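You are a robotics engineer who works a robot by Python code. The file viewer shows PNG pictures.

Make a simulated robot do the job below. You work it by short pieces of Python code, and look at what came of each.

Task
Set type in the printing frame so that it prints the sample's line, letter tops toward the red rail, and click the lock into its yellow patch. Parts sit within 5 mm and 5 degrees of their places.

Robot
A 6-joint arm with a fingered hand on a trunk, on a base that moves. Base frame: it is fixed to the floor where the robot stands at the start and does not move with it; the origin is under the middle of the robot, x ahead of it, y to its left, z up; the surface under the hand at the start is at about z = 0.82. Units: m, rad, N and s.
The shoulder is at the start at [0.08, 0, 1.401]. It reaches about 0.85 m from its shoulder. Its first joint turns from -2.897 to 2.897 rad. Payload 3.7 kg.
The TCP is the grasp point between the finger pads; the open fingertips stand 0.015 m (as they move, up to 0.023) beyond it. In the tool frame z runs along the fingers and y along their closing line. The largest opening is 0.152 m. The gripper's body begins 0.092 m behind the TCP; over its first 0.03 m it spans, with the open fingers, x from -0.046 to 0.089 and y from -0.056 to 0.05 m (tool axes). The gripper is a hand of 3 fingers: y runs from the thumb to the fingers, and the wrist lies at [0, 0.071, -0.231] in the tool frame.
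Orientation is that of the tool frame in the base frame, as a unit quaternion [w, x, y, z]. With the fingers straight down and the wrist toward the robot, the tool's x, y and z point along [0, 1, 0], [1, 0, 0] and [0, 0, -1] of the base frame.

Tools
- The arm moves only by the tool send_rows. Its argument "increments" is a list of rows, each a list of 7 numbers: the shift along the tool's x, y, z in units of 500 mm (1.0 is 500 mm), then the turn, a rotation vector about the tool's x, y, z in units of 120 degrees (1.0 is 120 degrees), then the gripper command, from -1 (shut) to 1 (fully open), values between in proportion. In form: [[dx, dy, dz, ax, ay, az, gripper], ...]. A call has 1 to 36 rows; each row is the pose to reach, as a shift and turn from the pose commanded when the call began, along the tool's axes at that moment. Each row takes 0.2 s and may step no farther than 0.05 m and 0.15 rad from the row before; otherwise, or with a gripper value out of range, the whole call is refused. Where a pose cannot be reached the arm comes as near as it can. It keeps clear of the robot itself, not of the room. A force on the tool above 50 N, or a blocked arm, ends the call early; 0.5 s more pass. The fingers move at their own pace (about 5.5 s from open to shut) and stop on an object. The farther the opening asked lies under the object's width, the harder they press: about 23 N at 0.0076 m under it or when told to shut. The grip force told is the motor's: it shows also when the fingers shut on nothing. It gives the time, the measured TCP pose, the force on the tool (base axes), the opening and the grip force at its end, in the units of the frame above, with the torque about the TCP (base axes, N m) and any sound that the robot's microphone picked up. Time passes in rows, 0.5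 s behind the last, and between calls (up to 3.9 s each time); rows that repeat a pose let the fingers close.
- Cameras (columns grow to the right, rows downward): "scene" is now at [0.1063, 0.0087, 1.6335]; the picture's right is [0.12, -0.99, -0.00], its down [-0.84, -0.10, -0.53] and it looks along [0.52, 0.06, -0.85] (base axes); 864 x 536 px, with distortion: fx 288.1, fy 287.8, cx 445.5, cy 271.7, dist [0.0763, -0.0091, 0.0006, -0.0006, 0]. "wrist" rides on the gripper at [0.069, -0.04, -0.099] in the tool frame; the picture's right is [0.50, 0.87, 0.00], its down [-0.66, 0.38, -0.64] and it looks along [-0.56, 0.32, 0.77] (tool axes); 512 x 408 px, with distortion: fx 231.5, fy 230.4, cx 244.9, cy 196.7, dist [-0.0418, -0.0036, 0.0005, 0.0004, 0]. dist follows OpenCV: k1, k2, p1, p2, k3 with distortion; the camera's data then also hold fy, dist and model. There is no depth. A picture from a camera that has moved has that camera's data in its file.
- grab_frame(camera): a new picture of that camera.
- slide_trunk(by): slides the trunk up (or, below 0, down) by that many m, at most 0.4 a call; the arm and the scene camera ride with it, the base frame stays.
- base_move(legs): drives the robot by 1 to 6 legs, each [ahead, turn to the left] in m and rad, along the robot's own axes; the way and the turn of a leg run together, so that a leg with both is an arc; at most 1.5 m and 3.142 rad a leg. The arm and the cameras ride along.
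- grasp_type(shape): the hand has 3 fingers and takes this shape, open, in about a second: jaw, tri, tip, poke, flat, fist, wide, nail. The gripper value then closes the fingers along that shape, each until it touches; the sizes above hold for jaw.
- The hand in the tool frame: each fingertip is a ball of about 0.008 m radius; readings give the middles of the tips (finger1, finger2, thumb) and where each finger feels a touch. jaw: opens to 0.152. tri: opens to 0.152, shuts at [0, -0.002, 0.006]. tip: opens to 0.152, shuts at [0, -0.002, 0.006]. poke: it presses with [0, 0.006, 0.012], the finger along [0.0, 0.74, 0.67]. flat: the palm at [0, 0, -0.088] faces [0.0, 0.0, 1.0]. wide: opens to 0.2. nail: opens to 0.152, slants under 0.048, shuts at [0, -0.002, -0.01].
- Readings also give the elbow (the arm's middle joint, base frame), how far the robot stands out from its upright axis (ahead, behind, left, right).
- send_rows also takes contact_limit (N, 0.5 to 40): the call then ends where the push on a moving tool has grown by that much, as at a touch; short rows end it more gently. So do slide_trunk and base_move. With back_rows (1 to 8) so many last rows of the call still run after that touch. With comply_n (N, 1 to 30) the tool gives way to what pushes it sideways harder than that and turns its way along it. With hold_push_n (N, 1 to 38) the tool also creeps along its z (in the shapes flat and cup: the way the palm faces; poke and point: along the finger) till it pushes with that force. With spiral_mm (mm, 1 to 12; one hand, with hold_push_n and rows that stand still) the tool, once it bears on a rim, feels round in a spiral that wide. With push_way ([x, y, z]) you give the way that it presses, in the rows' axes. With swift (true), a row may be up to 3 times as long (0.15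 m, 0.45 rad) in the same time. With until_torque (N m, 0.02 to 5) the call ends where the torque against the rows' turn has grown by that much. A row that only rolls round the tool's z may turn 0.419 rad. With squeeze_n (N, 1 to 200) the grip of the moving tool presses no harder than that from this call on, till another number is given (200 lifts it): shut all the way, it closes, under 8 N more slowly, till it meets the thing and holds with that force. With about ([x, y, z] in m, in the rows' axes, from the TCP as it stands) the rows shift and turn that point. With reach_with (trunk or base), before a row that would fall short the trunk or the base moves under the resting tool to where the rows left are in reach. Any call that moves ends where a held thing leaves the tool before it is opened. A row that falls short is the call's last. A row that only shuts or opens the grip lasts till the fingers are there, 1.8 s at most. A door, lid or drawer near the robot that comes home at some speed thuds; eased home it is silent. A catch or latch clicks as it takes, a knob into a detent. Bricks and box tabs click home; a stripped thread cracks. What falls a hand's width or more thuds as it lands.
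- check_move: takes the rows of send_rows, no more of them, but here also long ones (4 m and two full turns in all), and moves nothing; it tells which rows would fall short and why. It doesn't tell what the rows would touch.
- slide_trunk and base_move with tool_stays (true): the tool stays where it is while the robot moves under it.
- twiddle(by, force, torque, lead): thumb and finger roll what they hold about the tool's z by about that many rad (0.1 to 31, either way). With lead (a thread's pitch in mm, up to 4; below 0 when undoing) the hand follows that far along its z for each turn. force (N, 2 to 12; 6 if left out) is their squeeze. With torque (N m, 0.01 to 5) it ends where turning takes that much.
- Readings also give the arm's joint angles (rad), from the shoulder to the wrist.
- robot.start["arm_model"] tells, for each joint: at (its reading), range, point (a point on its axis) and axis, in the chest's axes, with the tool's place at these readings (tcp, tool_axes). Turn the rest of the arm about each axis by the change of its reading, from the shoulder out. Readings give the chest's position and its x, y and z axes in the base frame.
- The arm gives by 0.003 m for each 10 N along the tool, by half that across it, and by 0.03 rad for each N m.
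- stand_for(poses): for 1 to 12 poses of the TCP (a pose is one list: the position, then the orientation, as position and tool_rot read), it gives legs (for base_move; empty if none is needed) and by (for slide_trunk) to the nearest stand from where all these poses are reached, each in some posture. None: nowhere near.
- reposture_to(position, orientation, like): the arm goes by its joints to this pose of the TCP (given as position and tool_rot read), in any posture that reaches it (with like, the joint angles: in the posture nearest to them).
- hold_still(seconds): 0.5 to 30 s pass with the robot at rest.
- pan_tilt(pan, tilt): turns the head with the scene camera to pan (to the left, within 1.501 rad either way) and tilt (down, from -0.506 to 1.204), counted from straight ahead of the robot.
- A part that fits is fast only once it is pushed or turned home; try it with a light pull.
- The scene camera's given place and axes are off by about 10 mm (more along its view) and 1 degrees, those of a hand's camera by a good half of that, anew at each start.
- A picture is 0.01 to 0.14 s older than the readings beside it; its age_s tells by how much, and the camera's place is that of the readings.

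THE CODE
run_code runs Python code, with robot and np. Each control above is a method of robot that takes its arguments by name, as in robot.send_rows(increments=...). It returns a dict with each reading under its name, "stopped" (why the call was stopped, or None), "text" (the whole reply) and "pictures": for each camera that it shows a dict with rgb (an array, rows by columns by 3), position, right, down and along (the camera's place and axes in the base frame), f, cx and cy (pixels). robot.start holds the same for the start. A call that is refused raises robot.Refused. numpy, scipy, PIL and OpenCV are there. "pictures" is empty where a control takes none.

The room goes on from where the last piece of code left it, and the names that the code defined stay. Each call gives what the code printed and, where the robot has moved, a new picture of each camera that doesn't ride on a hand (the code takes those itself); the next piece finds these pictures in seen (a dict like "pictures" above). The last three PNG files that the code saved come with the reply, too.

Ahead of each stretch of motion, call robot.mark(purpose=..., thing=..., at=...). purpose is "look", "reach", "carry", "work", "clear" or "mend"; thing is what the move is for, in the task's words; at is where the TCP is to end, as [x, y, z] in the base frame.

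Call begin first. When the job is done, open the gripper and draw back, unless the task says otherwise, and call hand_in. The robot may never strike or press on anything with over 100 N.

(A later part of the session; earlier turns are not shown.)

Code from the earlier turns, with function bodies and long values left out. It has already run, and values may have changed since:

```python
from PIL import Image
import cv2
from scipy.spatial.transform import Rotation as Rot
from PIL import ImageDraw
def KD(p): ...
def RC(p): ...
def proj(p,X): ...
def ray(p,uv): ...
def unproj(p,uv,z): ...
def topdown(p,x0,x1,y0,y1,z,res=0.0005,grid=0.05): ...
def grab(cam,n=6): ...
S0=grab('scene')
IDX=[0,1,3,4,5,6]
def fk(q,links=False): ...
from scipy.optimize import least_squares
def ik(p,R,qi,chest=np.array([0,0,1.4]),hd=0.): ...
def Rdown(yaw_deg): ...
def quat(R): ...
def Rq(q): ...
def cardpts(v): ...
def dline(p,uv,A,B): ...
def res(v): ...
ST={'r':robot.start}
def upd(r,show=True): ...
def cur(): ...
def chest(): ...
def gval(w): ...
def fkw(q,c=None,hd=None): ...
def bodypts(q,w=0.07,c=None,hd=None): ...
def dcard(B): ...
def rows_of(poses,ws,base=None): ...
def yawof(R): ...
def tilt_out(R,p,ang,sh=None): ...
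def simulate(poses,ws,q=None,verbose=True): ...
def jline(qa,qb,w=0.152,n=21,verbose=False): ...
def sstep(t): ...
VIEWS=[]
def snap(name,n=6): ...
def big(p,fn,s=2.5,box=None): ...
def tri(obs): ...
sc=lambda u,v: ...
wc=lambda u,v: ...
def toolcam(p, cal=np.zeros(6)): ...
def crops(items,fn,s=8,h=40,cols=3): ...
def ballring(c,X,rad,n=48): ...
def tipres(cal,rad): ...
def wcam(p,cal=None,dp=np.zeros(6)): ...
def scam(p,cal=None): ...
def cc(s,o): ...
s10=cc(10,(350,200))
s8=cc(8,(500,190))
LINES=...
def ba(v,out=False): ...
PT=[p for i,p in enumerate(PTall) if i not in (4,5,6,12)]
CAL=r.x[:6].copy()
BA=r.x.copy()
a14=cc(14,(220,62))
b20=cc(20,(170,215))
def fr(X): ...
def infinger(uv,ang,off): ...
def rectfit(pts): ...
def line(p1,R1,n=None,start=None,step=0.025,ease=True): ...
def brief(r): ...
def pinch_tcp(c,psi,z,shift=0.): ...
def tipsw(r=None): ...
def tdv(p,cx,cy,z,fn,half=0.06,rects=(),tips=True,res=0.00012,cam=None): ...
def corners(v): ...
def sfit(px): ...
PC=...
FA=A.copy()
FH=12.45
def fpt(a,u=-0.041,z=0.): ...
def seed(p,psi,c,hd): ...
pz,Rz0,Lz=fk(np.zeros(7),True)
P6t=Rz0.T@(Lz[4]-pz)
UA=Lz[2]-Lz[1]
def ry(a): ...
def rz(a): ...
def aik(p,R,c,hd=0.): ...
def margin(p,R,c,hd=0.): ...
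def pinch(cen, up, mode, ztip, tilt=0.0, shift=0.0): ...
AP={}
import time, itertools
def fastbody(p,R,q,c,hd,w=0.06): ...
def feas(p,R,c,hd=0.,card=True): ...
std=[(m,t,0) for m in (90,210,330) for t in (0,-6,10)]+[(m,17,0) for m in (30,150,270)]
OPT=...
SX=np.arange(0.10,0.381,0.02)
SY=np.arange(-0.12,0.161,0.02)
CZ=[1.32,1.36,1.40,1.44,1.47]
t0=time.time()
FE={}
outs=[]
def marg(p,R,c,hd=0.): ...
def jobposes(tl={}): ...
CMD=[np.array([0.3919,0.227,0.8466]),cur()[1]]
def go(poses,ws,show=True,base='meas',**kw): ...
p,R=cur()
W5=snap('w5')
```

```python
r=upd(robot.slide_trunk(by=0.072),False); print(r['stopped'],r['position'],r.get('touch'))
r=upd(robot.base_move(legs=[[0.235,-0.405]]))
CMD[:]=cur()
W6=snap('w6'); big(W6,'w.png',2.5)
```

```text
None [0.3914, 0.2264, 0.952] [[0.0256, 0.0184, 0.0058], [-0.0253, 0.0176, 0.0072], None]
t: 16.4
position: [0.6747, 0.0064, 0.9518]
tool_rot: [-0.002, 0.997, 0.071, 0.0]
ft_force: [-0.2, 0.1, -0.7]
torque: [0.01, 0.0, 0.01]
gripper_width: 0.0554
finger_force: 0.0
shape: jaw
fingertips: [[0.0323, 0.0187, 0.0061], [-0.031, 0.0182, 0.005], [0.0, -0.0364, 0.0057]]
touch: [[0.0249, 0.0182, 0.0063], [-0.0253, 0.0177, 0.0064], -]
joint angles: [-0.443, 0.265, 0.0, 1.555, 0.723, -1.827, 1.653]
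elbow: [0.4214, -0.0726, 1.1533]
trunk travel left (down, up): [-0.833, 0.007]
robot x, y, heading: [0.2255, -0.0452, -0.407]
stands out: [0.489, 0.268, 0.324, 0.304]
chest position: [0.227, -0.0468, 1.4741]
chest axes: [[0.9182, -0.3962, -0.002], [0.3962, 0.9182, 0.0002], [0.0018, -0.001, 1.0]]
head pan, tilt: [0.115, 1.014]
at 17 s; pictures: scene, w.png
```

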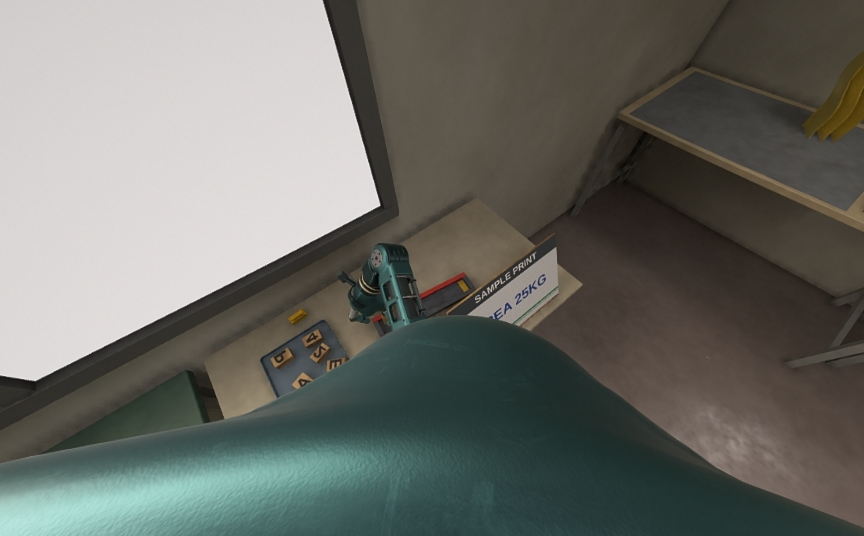

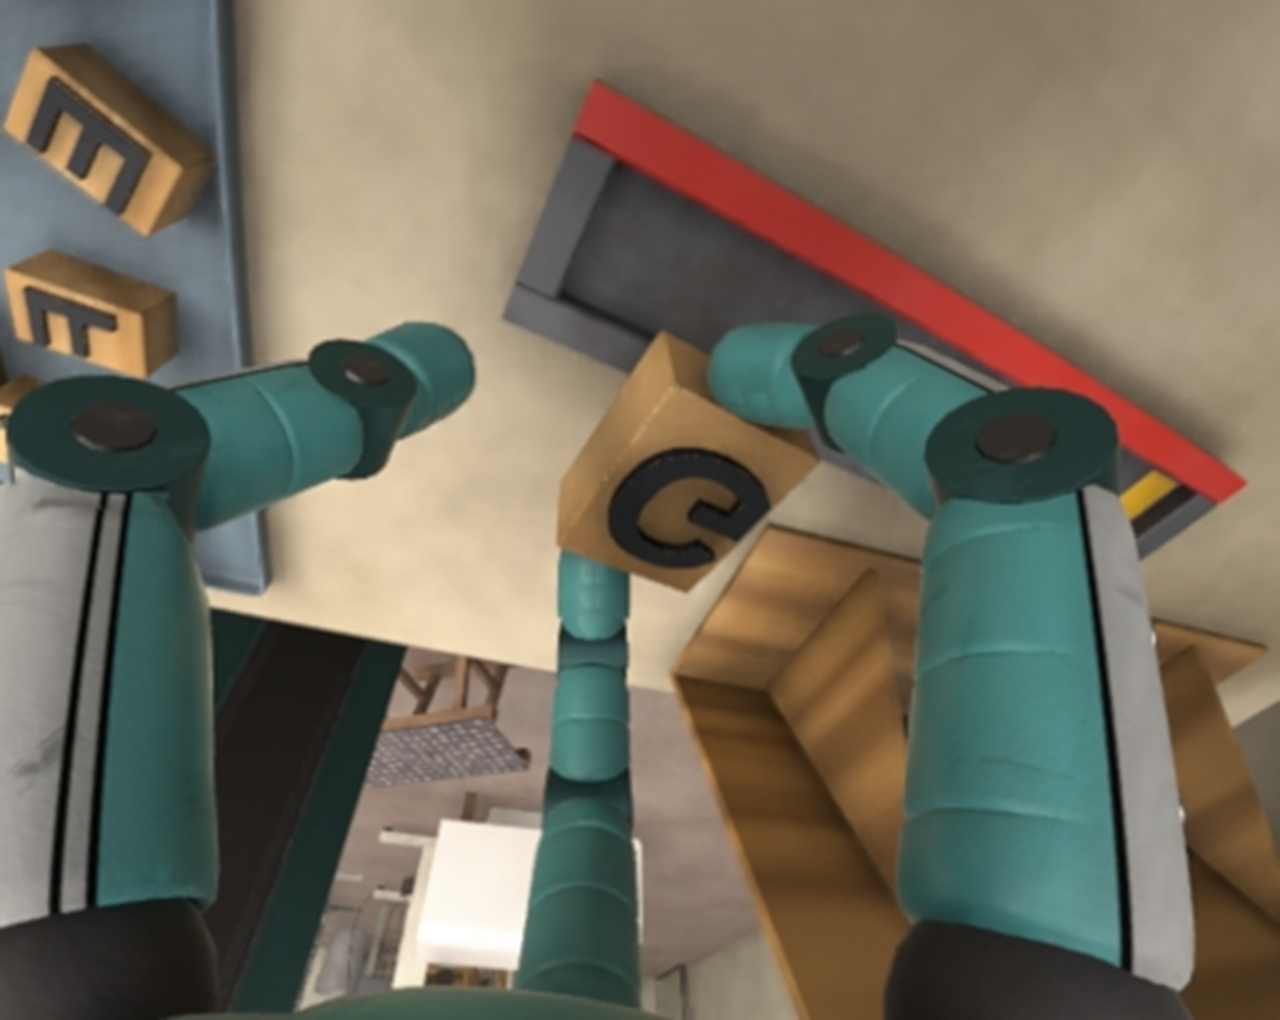

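```python
def check(poses,verbose=False,w=0.065):
    c,hd=chest(); M=[]; qp=np.array(ST['r']['joint angles']); dq=0
    for p,R in poses:
        q,sl=aik(p,R,c,hd); m=[sl*1000,q[5]+2.007,3.0-abs(q[6]),q[1],1000*dcard(fastbody(p,R,q,c,hd,w))]; M.append(m); dq=max(dq,np.abs(q-qp).max()); qp=q
        if verbose: print(p.round(3),round(yawof(R)),q[IDX].round(2),np.round(m,2))
    m=np.min(M,0); return dict(slack=round(m[0],1),q6=round(m[1],2),q7=round(m[2],2),q2=round(m[3],2),card=round(m[4]),dq=round(dq,2))
def arc(p1,psi1,n,up=0.04,down=0.04,tilt=0.,pull=0.,dpsi=None,start=None,R1=None,hold=(0.0,0.0)):
    # flowing path: leaves upward, arrives downward, turns on the way
    p0,R0=start if start is not None else tuple(CMD); p1=np.array(p1,float); R1=Rdown(psi1) if R1 is None else R1
    psi0=yawof(R0); d=((psi1-psi0+180)%360-180) if dpsi is None else dpsi
    E0=Rot.from_matrix(Rdown(psi0).T@R0).as_rotvec(); E1=Rot.from_matrix(Rdown(psi0+d).T@R1).as_rotvec()
    c,hd=chest(); sh=c+rz(hd)@Lz[1]; out=[]
    for i in range(1,n+1):
        t=i/n; s=sstep((t-hold[0])/(1-hold[0]-hold[1])); s=0.6*s+0.4*np.clip((t-hold[0])/(1-hold[0]-hold[1]),0,1); b=np.sin(np.pi*s)
        p=p0+(p1-p0)*s; p[2]=(1-t)**3*p0[2]+3*(1-t)**2*t*(p0[2]+up)+3*(1-t)*t*t*(p1[2]+down)+t**3*p1[2]
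        e=p-sh; e[2]=0; e/=np.linalg.norm(e); p=p-e*pull*b
        R=Rdown(psi0+d*s)@Rot.from_rotvec(E0*(1-s)+E1*s).as_matrix()
        out.append((p,tilt_out(R,p,tilt*b,sh)))
    return out
tp,R=pinch(fpt(AP['G']+0.004),FH,90,0.874,0,0.005); print(tp)
for tilt,pull in [(0,0),(5,0),(10,0),(14,0),(10,-0.02)]:
    P=arc(tp,FH+90,30,up=-0.04,down=0.02,tilt=tilt,pull=pull,dpsi=FH+90-yawof(CMD[1]),hold=(0,0.05)); print(tilt,pull,check(P))
def ftop(p,fn,a0=-0.02,a1=0.37,z=0.8405,res=0.0003,u0=-0.105,u1=0.025,cam=None,lines=True):
    cam=cam or wcam(p); aa,uu=np.meshgrid(np.arange(a0,a1,res),np.arange(u1,u0,-res)); h=np.radians(FH)
    X=np.stack([FA[0]+aa*np.sin(h)+uu*np.cos(h),FA[1]-aa*np.cos(h)+uu*np.sin(h),np.full_like(aa,z)],-1); uv=proj(cam,X).astype(np.float32)
    im=Image.fromarray(np.clip(cv2.remap(p['rgb'].astype(np.float32),uv[...,0],uv[...,1],cv2.INTER_CUBIC),0,255).astype(np.uint8)); d=ImageDraw.Draw(im)
    f=lambda a,u:((a-a0)/res,(u1-u)/res)
    if lines:
        for u in (0,-0.015,-0.067,-0.082):
            for a in np.arange(0,0.349,0.005): d.line([f(a,u),f(a+0.001,u)],fill=(0,255,0))
        for a in (0,0.015,0.334,0.349):
            for u in np.arange(-0.082,0,0.005): d.line([f(a,u),f(a,u+0.001)],fill=(0,255,0))
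    for a in np.arange(np.ceil(a0*100)/100,a1,0.01):
        d.line([f(a,u1),f(a,u1-0.002)],fill=(255,255,0)); d.text((f(a,u1)[0]-8,0.002/res+2),'%d'%round(a*1000),fill=(255,255,0))
    im.save(fn); return lambda x,y:np.array([a0+x*res,u1-y*res])
ftop(W6,'f.png')
```

```text
[ 0.6916 -0.0245  0.8808]
0 0 {'slack': np.float64(37.9), 'q6': np.float64(-0.19), 'q7': np.float64(1.4), 'q2': np.float64(0.27), 'card': 86, 'dq': np.float64(0.16)}
5 0 {'slack': np.float64(56.4), 'q6': np.float64(-0.18), 'q7': np.float64(1.41), 'q2': np.float64(0.27), 'card': 86, 'dq': np.float64(0.15)}
10 0 {'slack': np.float64(70.5), 'q6': np.float64(-0.16), 'q7': np.float64(1.41), 'q2': np.float64(0.27), 'card': 86, 'dq': np.float64(0.15)}
14 0 {'slack': np.float64(70.5), 'q6': np.float64(-0.12), 'q7': np.float64(1.41), 'q2': np.float64(0.26), 'card': 86, 'dq': np.float64(0.15)}
10 -0.02 {'slack': np.float64(58.7), 'q6': np.float64(-0.11), 'q7': np.float64(1.41), 'q2': np.float64(0.27), 'card': 86, 'dq': np.float64(0.15)}
at 17 s; pictures: f.png
```

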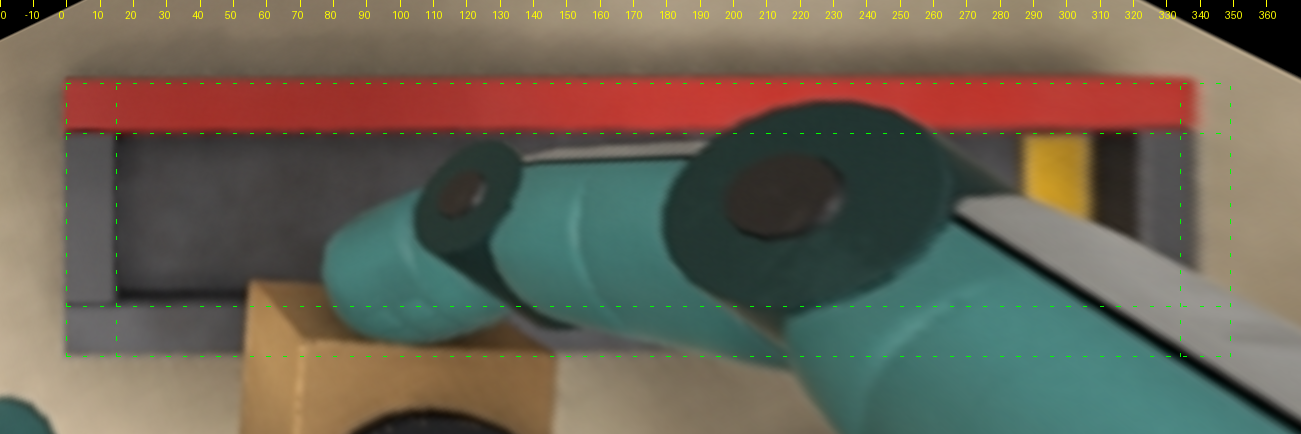

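```python
def chk(P,**k): return {a:float(b) for a,b in check(P,**k).items()}
for up in (-0.04,-0.08):
  for tilt,pull in [(10,-0.04),(14,-0.04),(14,-0.06),(18,-0.06),(10,-0.06)]:
    P=arc(tp,FH+90,30,up=up,down=0.03,tilt=tilt,pull=pull,dpsi=FH+90-yawof(CMD[1]),hold=(0,0.05)); print(up,tilt,pull,chk(P),min(p[2] for p,_ in P))
```

```text
-0.04 10 -0.04 {'slack': 45.9, 'q6': -0.07, 'q7': 1.41, 'q2': 0.27, 'card': 86.0, 'dq': 0.14} 0.8808
-0.04 14 -0.04 {'slack': 59.5, 'q6': -0.06, 'q7': 1.41, 'q2': 0.27, 'card': 86.0, 'dq': 0.14} 0.8808
-0.04 14 -0.06 {'slack': 44.1, 'q6': -0.01, 'q7': 1.41, 'q2': 0.27, 'card': 86.0, 'dq': 0.14} 0.8808
-0.04 18 -0.06 {'slack': 57.2, 'q6': 0.02, 'q7': 1.41, 'q2': 0.27, 'card': 86.0, 'dq': 0.14} 0.8808
-0.04 10 -0.06 {'slack': 29.9, 'q6': -0.01, 'q7': 1.41, 'q2': 0.27, 'card': 86.0, 'dq': 0.14} 0.8808
-0.08 10 -0.04 {'slack': 37.5, 'q6': -0.0, 'q7': 1.42, 'q2': 0.27, 'card': 86.0, 'dq': 0.14} 0.8808
-0.08 14 -0.04 {'slack': 51.5, 'q6': 0.01, 'q7': 1.42, 'q2': 0.27, 'card': 85.0, 'dq': 0.13} 0.8808
-0.08 14 -0.06 {'slack': 35.8, 'q6': 0.07, 'q7': 1.42, 'q2': 0.27, 'card': 86.0, 'dq': 0.13} 0.8808
-0.08 18 -0.06 {'slack': 49.2, 'q6': 0.09, 'q7': 1.42, 'q2': 0.27, 'card': 85.0, 'dq': 0.13} 0.8808
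-0.08 10 -0.06 {'slack': 21.3, 'q6': 0.06, 'q7': 1.42, 'q2': 0.27, 'card': 86.0, 'dq': 0.14} 0.8808
at 17 s; pictures: none, as the robot has not moved
```

```python
P=arc(tp,FH+90,32,up=-0.08,down=0.03,tilt=14,pull=-0.06,dpsi=FH+90-yawof(CMD[1]),hold=(0,0.05)); print(chk(P))
r=go(P,0.055,base='cmd')
W7=snap('w7'); big(W7,'w.png',2.5); fb=ftop(W7,'f.png',a0=-0.02,a1=0.16,res=0.00014)
```

```text
{'slack': 35.8, 'q6': 0.07, 'q7': 1.42, 'q2': 0.27, 'card': 86.0, 'dq': 0.12}
NOT SENT: would fall short: row 29, 30, 31, 32 (row 29: joint 5 at its end (1 is at the shoulder); short by 0.005 m and 5.131 rad; another posture of the arm reaches the last pose; with reach_with the robot looks for a place from which the rows are in reach)
fingertips at the last pose, as now bent (base frame): [[0.657, -0.014, 0.876], [0.718, 0.0, 0.876], [0.699, -0.06, 0.876]]
Traceback (most recent call last):
  File "code30", line 3, in <module>
    r=go(P,0.055,base='cmd')
  File "code26", line 5, in go
    if not c.startswith('every'): print('NOT SENT:',c); raise RuntimeError('short')
                                                        ^^^^^^^^^^^^^^^^^^^^^^^^^^^
RuntimeError: short
at 17 s; pictures: scene
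```

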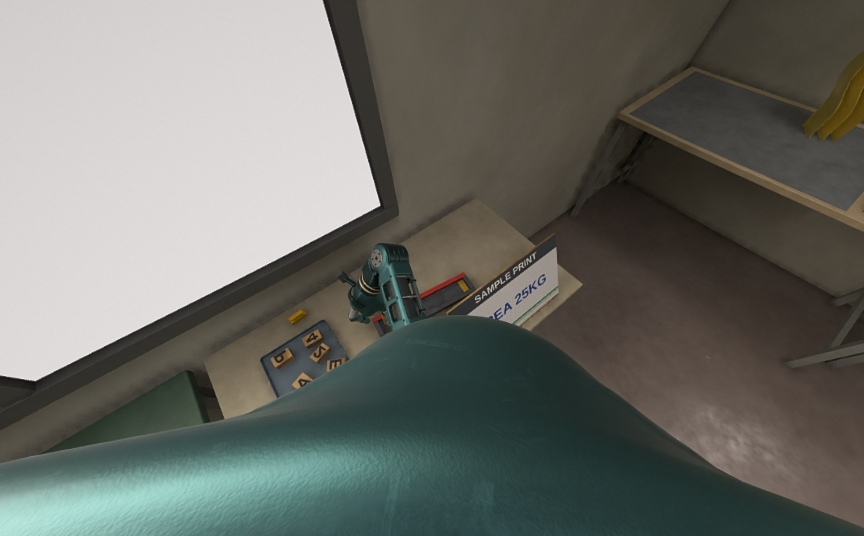

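```python
def rows_of(poses,ws,base=None):
    p0,R0=base if base is not None else cur(); rows=[]; prev=np.zeros(3)
    if np.isscalar(ws): ws=[ws]*len(poses)
    for (p,R),w in zip(poses,ws):
        v=Rot.from_matrix(R0.T@R).as_rotvec(); n=np.linalg.norm(v)
        if n>1e-6:
            v2=v*(1-2*np.pi/n)
            if np.linalg.norm(v2-prev)<np.linalg.norm(v-prev): v=v2
        prev=v; rows.append([float(x) for x in np.r_[R0.T@(p-p0)/0.5,v/np.radians(120),gval(w)]])
    return rows
r=go(P,0.055,base='cmd')
W7=snap('w7'); big(W7,'w.png',2.5); fb=ftop(W7,'f.png',a0=-0.02,a1=0.16,res=0.00014)
```

```text
t: 23.4
position: [0.6915, -0.0253, 0.8819]
tool_rot: [0.003, -0.107, 0.994, -0.001]
ft_force: [-0.6, 0.2, -0.1]
torque: [-0.05, -0.01, -0.03]
gripper_width: 0.0547
finger_force: 0.1
fingertips: [[0.0323, 0.0187, 0.0061], [-0.031, 0.0182, 0.005], [0.0, -0.0364, 0.0057]]
touch: [[0.0252, 0.0174, 0.0059], [-0.0255, 0.0178, 0.0056], -]
joint angles: [-0.719, 0.305, 0.0, 1.223, -0.698, -1.599, -1.466]
chest position: [0.2253, -0.0456, 1.4729]
off target mm [-0.1 -0.8  1.1] deg [-0.08 -0.35 -0.16] off cmd [-0.1 -0.8  1.1]
at 23 s; pictures: scene, w.png, f.png
```

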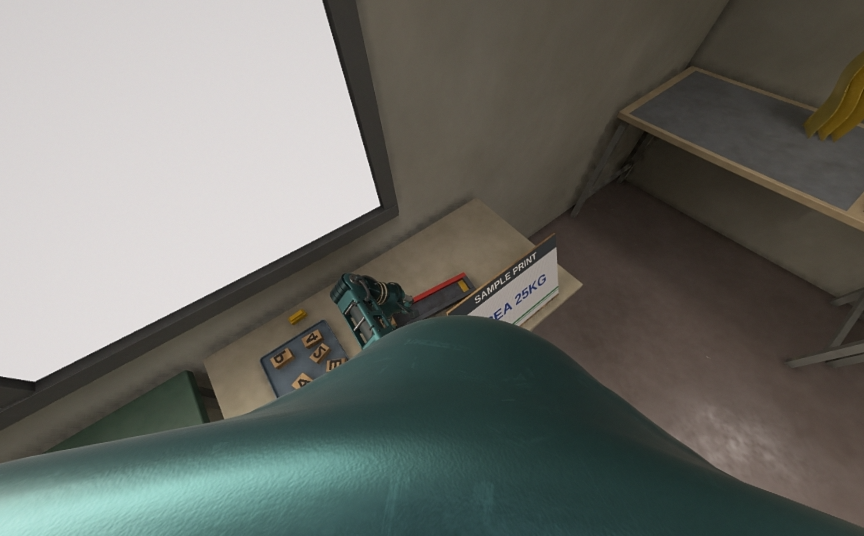

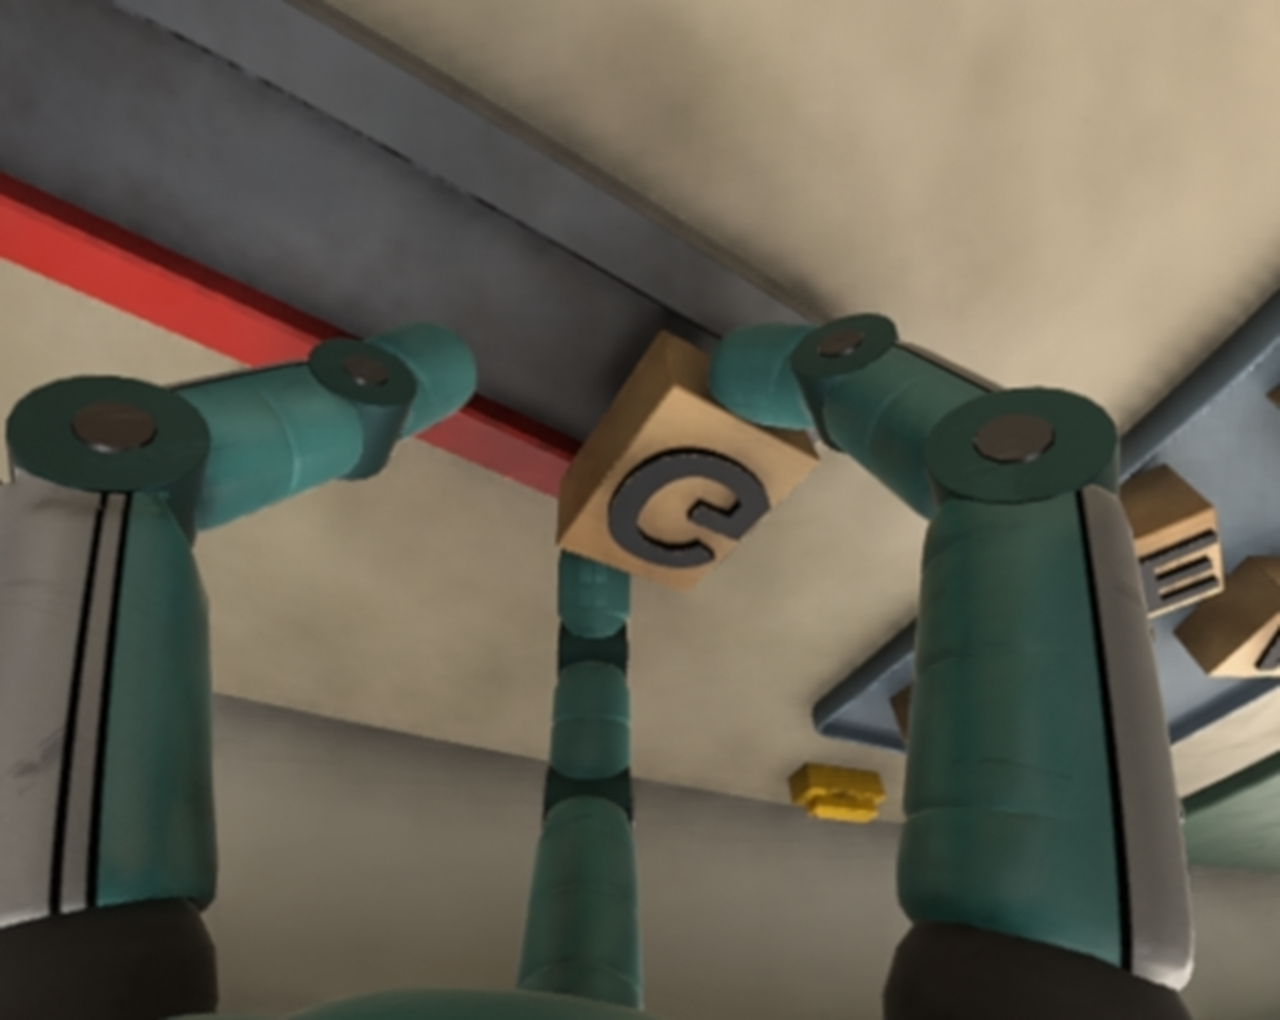

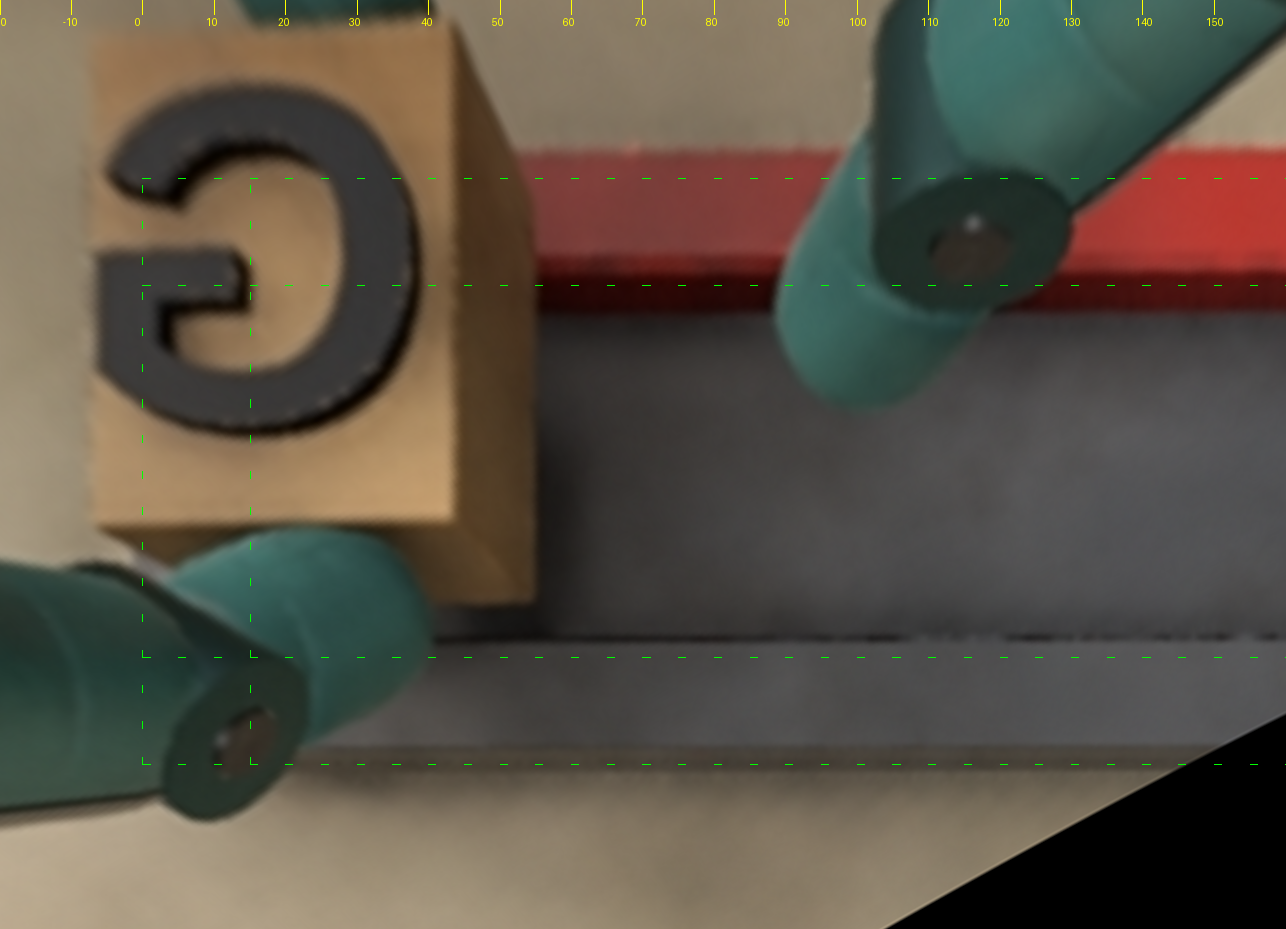

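```python
VI={p['name']:i for i,p in enumerate(VIEWS)}; print(VI)
def fpx(p,a,u,z=0.8405): return proj(wcam(p),fpt(a/1000,u/1000,z))
PT2=[(c,list(o)) for c,o in PT]
PT2[0][1].append((3,wc(664,322))); PT2[2][1].append((3,wc(680,532))); PT2[3][1].append((3,wc(559,480)))
PT2[4][1].append((3,wc(840,465))); PT2[5][1].append((3,wc(915,569))); PT2[6][1].append((3,wc(742,577))); PT2[7][1].extend([(3,wc(850,637)),(5,wc(841,616)),(4,wc(871,701))])
PT2[9][1].extend([(3,wc(1186,349)),(5,wc(1141,336))]); PT2[10][1].extend([(5,wc(1271,266)),(6,wc(5,269))]); PT2[11][1].append((6,wc(142,312)))
PT2[17][1].append((6,wc(770,523)))
PT2+=[('top',[(3,wc(1220,478)),(5,wc(1183,458)),(6,wc(148,378))]),('top',[(6,wc(192,167)),(7,wc(1214,507))]),('top',[(6,wc(36,47)),(7,wc(1224,589)),('S',s10(600,535))]),('top',[(6,wc(145,236)),(2,wc(1258,286))])]
LINES['front']+=[(6,wc(215,608)),(6,wc(405,647)),(6,wc(668,691)),(3,wc(0,312)),(3,wc(430,549)),(3,wc(900,798))]; LINES['back']+=[(7,wc(218,694)),(7,wc(545,762)),(7,wc(895,823))]
FC=[((0,0),6,wc(597,78)),((1,0),6,wc(1247,484)),((0,1),6,wc(502,317)),((0,0),1,a14(1222,583)),((1,0),1,b20(912,783)),((0,1),1,a14(297,203)),((1,1),1,b20(130,655)),((0,0),'S',s10(1040,362)),((1,0),'S',s8(415,294))]
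FL=[(0,7,fpx(W7,57,4.0)),(0,7,fpx(W7,155,4.3)),(1,7,fpx(W7,30,-79.3)),(1,7,fpx(W7,140,-79.3)),(0,6,fpx(W6,100,1.7))]
PT2=[p for p in PT2 if p[0]!='rail']
NV=len(VIEWS)
def ba2(v,out=False):
    cal,rad,scal,hs,tb,F=v[:6],v[6],v[7:13],dict(zip(('top','rail','tab'),v[13:16])),v[16:20],v[20:25]; dps=v[25:25+6*NV].reshape(NV,6)
    X=v[25+6*NV:].reshape(-1,3); C={k:wcam(VIEWS[k],cal,dps[k]) for k in range(NV)}; C['S']=scam(S0,scal)
    r=list(np.array(tipres(cal,rad))*0.7)+list(cal[:3]/0.006)+list(cal[3:]/0.01)+list(scal[:3]/0.012)+list(scal[3:]/0.017)+list((dps/[.0006,.0006,.0006,.003,.003,.003]).ravel())
    for (cl,obs),x in zip(PT2,X):
        e=[(proj(C[k],x)-uv) for k,uv in obs]; r+=list(np.ravel(e)/0.5)
        if cl: r.append((x[2]-hs[cl])/0.0002)
        if out: print(cl,x,np.round(e,1).ravel())
    u=np.array([np.cos(tb[0]),np.sin(tb[0]),0]); l=np.array([-u[1],u[0],0]); z=np.array([0,0,hs['tab']])
    for nm,A,d in [('front',u*tb[1]+z,l),('back',u*tb[2]+z,l),('left',l*tb[3]+z,u)]:
        e=[dline(C[k],uv,A,A+d) for k,uv in LINES[nm]]; r+=list(np.array(e)/0.7)
        if out: print(nm,np.round(e,1))
    O=np.array([F[0],F[1],hs['rail']]); eu=np.array([np.cos(F[2]),np.sin(F[2]),0]); ea=np.array([eu[1],-eu[0],0])
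    e=[proj(C[k],O+ea*F[3]*i-eu*F[4]*j)-uv for (i,j),k,uv in FC]; r+=list(np.ravel(e)/0.5)
    e2=[dline(C[k],uv,O-eu*F[4]*j,O-eu*F[4]*j+ea) for j,k,uv in FL]; r+=list(np.array(e2)/0.3)
    if out: print(np.round(e,1).tolist(),np.round(e2,1))
    return np.array(r)
X0=[tri([((scam(S0) if k=='S' else wcam(VIEWS[k])),uv) for k,uv in obs])[0] for _,obs in PT2]
v0=np.r_[BA[:13],BA[31:38],FA[0],FA[1],np.radians(FH),0.345,0.082,np.zeros(6*NV),np.ravel(X0)]
r=least_squares(ba2,v0,x_scale=0.001,max_nfev=6); ba2(r.x,True); B2=r.x.copy()
sd=np.sqrt(np.diag(np.linalg.inv(r.jac.T@r.jac)))
print('cal',B2[:7],sd[:7]); print('h',B2[13:16],sd[13:16]); print('frame',B2[20:25],np.degrees(B2[22]),sd[20:25]); print(B2[25:25+6*NV].reshape(NV,6))
for p in VIEWS:
    c0=wcam(p,np.zeros(6)); print(p['name'],p['position']-c0['position'],Rot.from_matrix(RC(p).T@RC(c0)).as_rotvec())
```

```text
{'start': 0, 'w1': 1, 'w2': 2, 'w3': 3, 'w4': 4, 'w5': 5, 'w6': 6, 'w7': 7}
top [0.4106 0.2322 0.8403] [ 0.3  0.9 -0.2  0.3  0.2 -0.3]
top [0.4304 0.2009 0.8402] [ 0.5  0.1 -0.1 -0.1]
top [0.388  0.1742 0.8402] [-0.  -0.5  0.2  0.1 -0.3 -0. ]
top [0.3681 0.206  0.8403] [-0.3  0.2  0.5  0.6 -0.3 -0.5]
top [0.4335 0.1777 0.8402] [-0.2 -0.4  0.2  0.5 -0.2 -0.4]
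top [0.4436 0.1288 0.8402] [-0.1  0.2  0.2  0.1 -0.1 -0.1]
top [0.3962 0.1465 0.8402] [ 0.1  0.1  0.1 -1.9 -0.1  1.8]
top [0.4187 0.1034 0.8402] [-0.4  0.4 -0.1  0.4  0.2  0.2  0.2 -0.2 -0.2 -0.3]
top [0.4512 0.1126 0.8402] [ 0.2  0.1 -0.  -0.1]
top [0.511  0.1746 0.8402] [ 0.4  0.2 -0.8  0.1  0.2 -0.3  0.5  0.2]
top [0.5383 0.1813 0.8407] [ 0.6  0.8 -0.1 -0.5 -0.6 -0.4  1.4 -0.8]
top [0.5502 0.1349 0.8402] [-0.1  1.   0.4  0.2 -0.3  0.1]
None [ 0.7199 -0.5346  1.0413] [ 1.1  0.8  1.  -0.  -0.5 -0.4]
None [ 0.7021 -0.5389  0.9994] [-0.1 -0.3 -0.2 -0. ]
None [ 0.6239 -0.5669  0.8293] [ 0.  -0.1 -0.  -0.1]
None [ 0.564  -0.2323  0.9242] [-0.1 -0.4 -0.1 -0. ]
None [ 0.6849 -0.4591  1.0294] [ 0.1  0.1  0.1 -0. ]
None [ 0.6184 -0.1421  0.8264] [-1.  -2.  -1.5 -1.   1.1 -0.4]
tab [ 0.6334 -0.6668  0.8209] [ 0.3  0.1  0.3 -0.3]
tab [ 1.1317 -0.4637  0.8209] [ 0.5  0.8  0.7 -0. ]
top [0.5228 0.1271 0.8403] [-0.3  0.2 -0.1  0.5  0.  -1.4]
top [0.6097 0.1333 0.84  ] [-3.3  4.3 -3.4  1. ]
top [0.6186 0.183  0.8399] [-0.7  2.4 -1.5  3.  -0.2  1.5]
top [0.5821 0.1398 0.8403] [ 0.1 -0.2 -0.2  0. ]
front [ 0.2  0.4 -0.  -0.2 -1.   2.7  1.7  0.1 -1.6 -0.8 -1.5 -0.1  0.6  0.  -1.6]
back [-0.3 -0.7  0.6 -1.9  1.3  0.8 -0.4]
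left [ 0.   0.2 -0.7 -0.1]
[[0.2, -0.5], [0.4, 3.4], [1.1, -4.6], [-0.6, 0.4], [-0.1, -0.8], [3.0, 1.4], [1.8, -0.1], [0.9, -2.2], [-2.9, -0.2]] [-0.1  0.7 -2.9  1.  -0.5]
cal [-0.0066  0.0114  0.0104  0.0199 -0.0128  0.007   0.0102] [0.0005 0.0004 0.0008 0.0019 0.0024 0.0019 0.0003]
h [0.8402 0.8518 0.8209] [0.0009 0.001  0.0015]
frame [0.714  0.0425 0.2048 0.3254 0.0732] 11.736084681164494 [0.0005 0.0005 0.0022 0.0014 0.0004]
[[ 0.0012  0.001  -0.0001  0.0022 -0.0025  0.0086]
 [ 0.0023  0.0002  0.0011  0.0056 -0.0027 -0.0015]
 [-0.0005 -0.0001 -0.001   0.0015  0.0033  0.0031]
 [-0.0008  0.0009  0.0006  0.0015  0.0029  0.0012]
 [-0.0002  0.0003 -0.0006  0.002   0.0005 -0.0005]
 [-0.0001 -0.0003 -0.0002 -0.0007  0.0012 -0.0004]
 [-0.0043 -0.0003  0.0025 -0.0144 -0.0049  0.0103]
 [ 0.0025 -0.0018 -0.0023 -0.0119 -0.0098 -0.0299]]
start [-0.0023  0.0005  0.0005] [-0.0002 -0.0039  0.0011]
w1 [-0.001   0.0005 -0.0002] [ 0.0003 -0.0016  0.0003]
w2 [-0.0024  0.0006  0.0002] [-0.0054  0.0002 -0.0013]
w3 [-0.001   0.0005  0.001 ] [-0.0025  0.0018 -0.0019]
w4 [-0.001   0.0021  0.0008] [-0.0014  0.003  -0.0013]
w5 [-0.0023  0.0004  0.0021] [0.0006 0.0022 0.0004]
w6 [-0.0034  0.0027  0.0038] [-0.0056 -0.0028 -0.    ]
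w7 [-0.0015  0.0016  0.0011] [ 0.0023 -0.0008  0.0003]
at 23 s; pictures: none, as the robot has not moved
```

```python
OFF=np.array([-0.0017,0.0009,0.0008])
def tpose(p):
    # tool pose at a picture: mean of the move's reading and the picture's own
    if 'tp' not in p:
        c=toolcam(p); Rp=RC(p).T@RC(c); Rr=Rq(p['r']['tool_rot']); R=Rot.from_matrix([Rp,Rr]).mean().as_matrix()
        p['tp']=(0.5*(p['position']-OFF-Rp@c['position']+np.array(p['r']['position'])),R)
    return p['tp']
def wcam(p,cal=None,dp=np.zeros(6)):
    t,R=tpose(p); c=toolcam(p,CAL if cal is None else cal); R=Rot.from_rotvec(dp[3:]).as_matrix()@R
    c['position']=t+dp[:3]+R@c['position']
    for k in ('right','down','along'): c[k]=R@c[k]
    return c
PT2[6]=(PT2[6][0],PT2[6][1][:2]); PT2=[p for i,p in enumerate(PT2) if i not in (21,22)]
X0=[tri([((scam(S0) if k=='S' else wcam(VIEWS[k])),uv) for k,uv in obs])[0] for _,obs in PT2]
v0=np.r_[BA[:13],BA[31:38],FA[0],FA[1],np.radians(FH),0.345,0.082,np.zeros(6*NV),np.ravel(X0)]
t0=time.time(); r=least_squares(ba2,v0,x_scale=0.001,max_nfev=25,loss='soft_l1',f_scale=2); ba2(r.x,True); B2=r.x.copy(); print(time.time()-t0,r.status)
sd=np.sqrt(np.diag(np.linalg.inv(r.jac.T@r.jac)))
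print('cal',B2[:7],sd[:7]); print('h',B2[13:16],sd[13:16]); print('frame',B2[20:25],np.degrees(B2[22]),sd[20:25]); print(B2[25:25+6*NV].reshape(NV,6))
```

```text
top [0.4138 0.2343 0.8457] [ 0.1  1.1 -0.2  0.1  0.3 -0.1]
top [0.4341 0.2028 0.8457] [ 0.3  0.1 -0.  -0.1]
top [0.392  0.1759 0.8457] [-0.2 -0.6  0.2 -0.2 -0.2  0.3]
top [0.3719 0.2077 0.8457] [-0.4  0.2  0.4  0.3 -0.2 -0.2]
top [0.4376 0.1796 0.8457] [-0.4 -0.5  0.1  0.3 -0.1 -0.1]
top [0.4484 0.13   0.8457] [-0.2 -0.2  0.1 -0.1 -0.1  0.2]
top [0.3995 0.146  0.8457] [ 0.6  0.3 -0.  -0.2]
top [0.4235 0.1043 0.8457] [-0.4  0.  -0.3  0.2  0.1  0.6  0.2 -0.3  0.  -0.2]
top [0.4563 0.1133 0.8457] [ 0.3 -0.3 -0.1 -0.1]
top [0.5164 0.1766 0.8457] [ 0.2 -0.2 -0.7  0.1  0.  -0.2  0.5  0.2]
top [0.5449 0.183  0.8459] [ 0.5  0.2  0.5 -0.3 -0.7 -0.1  0.3 -0.1]
top [0.5577 0.1361 0.8455] [-0.1  0.1  0.6  0.  -0.4  0.9]
None [ 0.7268 -0.539   1.044 ] [ 1.   0.2  0.7 -0.4 -0.3  0.1]
None [ 0.7091 -0.5435  1.0009] [-0.3 -0.7 -0.3 -0. ]
None [ 0.6344 -0.5781  0.8182] [-0.1  0.4  0.1  0.2]
None [ 0.558  -0.2303  0.9395] [0.  0.3 0.1 0. ]
None [ 0.6912 -0.4622  1.0323] [-0.2 -0.3 -0.1  0. ]
None [ 0.6216 -0.147   0.821 ] [-0.2 -0.1 -0.2 -0.   0.1 -0.1]
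tab [ 0.6393 -0.6719  0.8183] [-0.2  0.1 -0.1  0.3]
tab [ 1.1484 -0.4677  0.8183] [ 0.  -0.2 -0.1 -0.2]
top [0.5298 0.1279 0.8456] [-0.1  0.   0.2  0.2 -0.2  0. ]
top [0.5903 0.1412 0.8458] [ 0.3 -0.4 -0.4 -0.1]
front [ 0.4  0.3  0.   0.3 -0.5  0.6  0.3  0.2 -0.1 -0.  -0.8  0.5  0.3 -0.3 -1.9]
back [-0.4  0.3 -0.  -0.2 -0.   0.4  0.1]
left [ 0.5 -0.4  0.1 -0.2]
[[-0.2, 0.1], [0.1, 0.1], [0.1, -0.3], [0.3, 0.5], [0.5, -0.4], [-0.0, -0.0], [0.1, 0.3], [0.0, 0.2], [0.0, 0.2]] [ 0.  -0.1 -0.  -0.1 -0. ]
6.8016369342803955 2
cal [-0.0048  0.0085  0.0043  0.011  -0.0007 -0.0085  0.0091] [0.0005 0.0004 0.0008 0.0022 0.0025 0.002  0.0003]
h [0.8457 0.8416 0.8183] [0.0009 0.0011 0.0015]
frame [0.72   0.0453 0.2205 0.346  0.0825] 12.63208895865805 [0.0006 0.0006 0.0024 0.0017 0.0005]
[[ 0.0005  0.0001 -0.0001 -0.0003  0.      0.0001]
 [ 0.0002 -0.0002  0.0008 -0.001  -0.0001 -0.0039]
 [ 0.0001  0.0001  0.0001  0.0004  0.0013  0.0027]
 [-0.0003  0.0005  0.0001  0.0013  0.0005  0.0011]
 [ 0.0002  0.0002 -0.0003  0.001   0.0002  0.0006]
 [ 0.0004 -0.0004 -0.0001 -0.0006 -0.0001  0.0001]
 [-0.0001 -0.0001  0.     -0.0028 -0.0007  0.0012]
 [-0.0008 -0.0002 -0.0004 -0.0006  0.0018 -0.0011]]
at 23 s; pictures: none, as the robot has not moved
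```

```python
CAL=B2[:6].copy(); SCAL=B2[7:13].copy(); ZT,ZR=B2[13],B2[14]; FA=B2[20:22].copy(); FH=np.degrees(B2[22]); FLEN,FWID=B2[23],B2[24]
def fpt(a,u=-0.04125,z=0.):
    h=np.radians(FH); return np.array([FA[0]+a*np.sin(h)+u*np.cos(h),FA[1]-a*np.cos(h)+u*np.sin(h),z])
def fco(X):
    h=np.radians(FH); d=np.asarray(X)[...,:2]-FA; return np.stack([d@[np.sin(h),-np.cos(h)],d@[np.cos(h),np.sin(h)],np.asarray(X)[...,2]-ZR],-1)*1000
def ftop(p,fn,a0=-0.02,a1=0.37,z=None,res=0.0003,u0=-0.105,u1=0.025,cam=None,lines=True):
    z=ZR if z is None else z
    cam=cam or wcam(p); aa,uu=np.meshgrid(np.arange(a0,a1,res),np.arange(u1,u0,-res)); h=np.radians(FH)
    X=np.stack([FA[0]+aa*np.sin(h)+uu*np.cos(h),FA[1]-aa*np.cos(h)+uu*np.sin(h),np.full_like(aa,z)],-1); uv=proj(cam,X).astype(np.float32)
    im=Image.fromarray(np.clip(cv2.remap(p['rgb'].astype(np.float32),uv[...,0],uv[...,1],cv2.INTER_CUBIC),0,255).astype(np.uint8)); d=ImageDraw.Draw(im)
    f=lambda a,u:((a-a0)/res,(u1-u)/res)
    if lines:
        for u in (0,-0.015,-FWID+0.015,-FWID):
            for a in np.arange(0,FLEN,0.005): d.line([f(a,u),f(a+0.001,u)],fill=(0,255,0))
        for a in (0,0.015,FLEN-0.015,FLEN):
            for u in np.arange(-FWID,0,0.005): d.line([f(a,u),f(a,u+0.001)],fill=(0,255,0))
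    for a in np.arange(np.ceil(a0*100)/100,a1,0.01):
        d.line([f(a,u1),f(a,u1-0.002)],fill=(255,255,0)); d.text((f(a,u1)[0]-8,0.002/res+2),'%d'%round(a*1000),fill=(255,255,0))
    im.save(fn); return lambda x,y:np.array([a0+x*res,u1-y*res])
# box corners: letter frame x right, y up (letter top), z up; origin in the middle of the top face
CN={'TL':(-1,1,0),'TR':(1,1,0),'BR':(1,-1,0),'BL':(-1,-1,0),'tl':(-1,1,-1),'tr':(1,1,-1),'br':(1,-1,-1),'bl':(-1,-1,-1)}
def boxpts(v,names): return np.array([np.array(CN[n])*[v[6]/2,v[7]/2,v[8]] for n in names])@(rz(v[3]-np.pi/2)@Rot.from_rotvec([v[4],v[5],0]).as_matrix()).T+v[:3]
def boxfit(cam,obs,v0,sig):
    v0=np.array(v0,float); names=list(obs); uv=np.array([obs[n] for n in names])
    r=least_squares(lambda v:np.r_[(proj(cam,boxpts(v,names))-uv).ravel()/0.5,(v-v0)/np.array(sig)],v0,x_scale=0.001)
    print('px rms',round(float(np.sqrt(np.mean(r.fun[:-9]**2))*0.5),2)); return r.x
def drawbox(p,v,fn,s=6,box=(190,110,360,260)):
    im=Image.fromarray(p['rgb']).crop(box); im=im.resize((im.width*s,im.height*s),Image.BICUBIC); d=ImageDraw.Draw(im)
    for n,uv in zip(CN,proj(wcam(p),boxpts(v,CN))):
        u,w=(uv-box[:2]+.5)*s; d.ellipse([u-2,w-2,u+2,w+2],fill=(255,0,0) if n.isupper() else (0,0,255))
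    im.save(fn)
def held(p,obs,W):
    t,R=tpose(p); v=boxfit(wcam(p),obs,np.r_[t+R@[0,0.02,0.002],np.radians(FH),0,0,W,0.05,0.0228],[.1,.1,.1,1,.2,.2,.0008,.0002,.0007])
    print('top middle (a,u,z)',fco(v[:3]).round(1),'yaw-frame %.1f pitch %.1f roll %.1f'%(np.degrees(v[3])-FH,np.degrees(v[4]),np.degrees(v[5])),'size',v[6:]*1000,'in tool',(R.T@(v[:3]-t)*1000).round(1))
    print('bottom',fco(boxpts(v,['tl','tr','br','bl'])).round(1).tolist()); return v
vG=held(W7,{'BR':wc(674,386),'BL':wc(820,459),'TL':wc(686,590),'TR':wc(556,544),'br':wc(664,331),'tr':wc(559,481)},0.0375)
drawbox(W7,vG,'b.png'); print(fco(tipsw()).round(1)); fb=ftop(W7,'f.png',a0=-0.02,a1=0.16,res=0.00014); fb=ftop(W6,'f2.png',a0=-0.02,a1=0.16,res=0.00014)
```

```text
px rms 0.21
top middle (a,u,z) [ 38.4 -41.4  36.7] yaw-frame 0.0 pitch -0.8 roll -3.5 size [37.508  50.0054 22.6433] in tool [-1.4 23.9  3.8]
bottom [[21.0, -16.7, 12.6], [58.5, -16.7, 14.9], [58.5, -66.7, 15.6], [21.1, -66.7, 13.3]]
[[ 43.8 -75.4  34. ]
 [ 44.7 -12.1  35.4]
 [ 99.1 -43.4  34.7]]
at 23 s; pictures: b.png, f.png, f2.png
```

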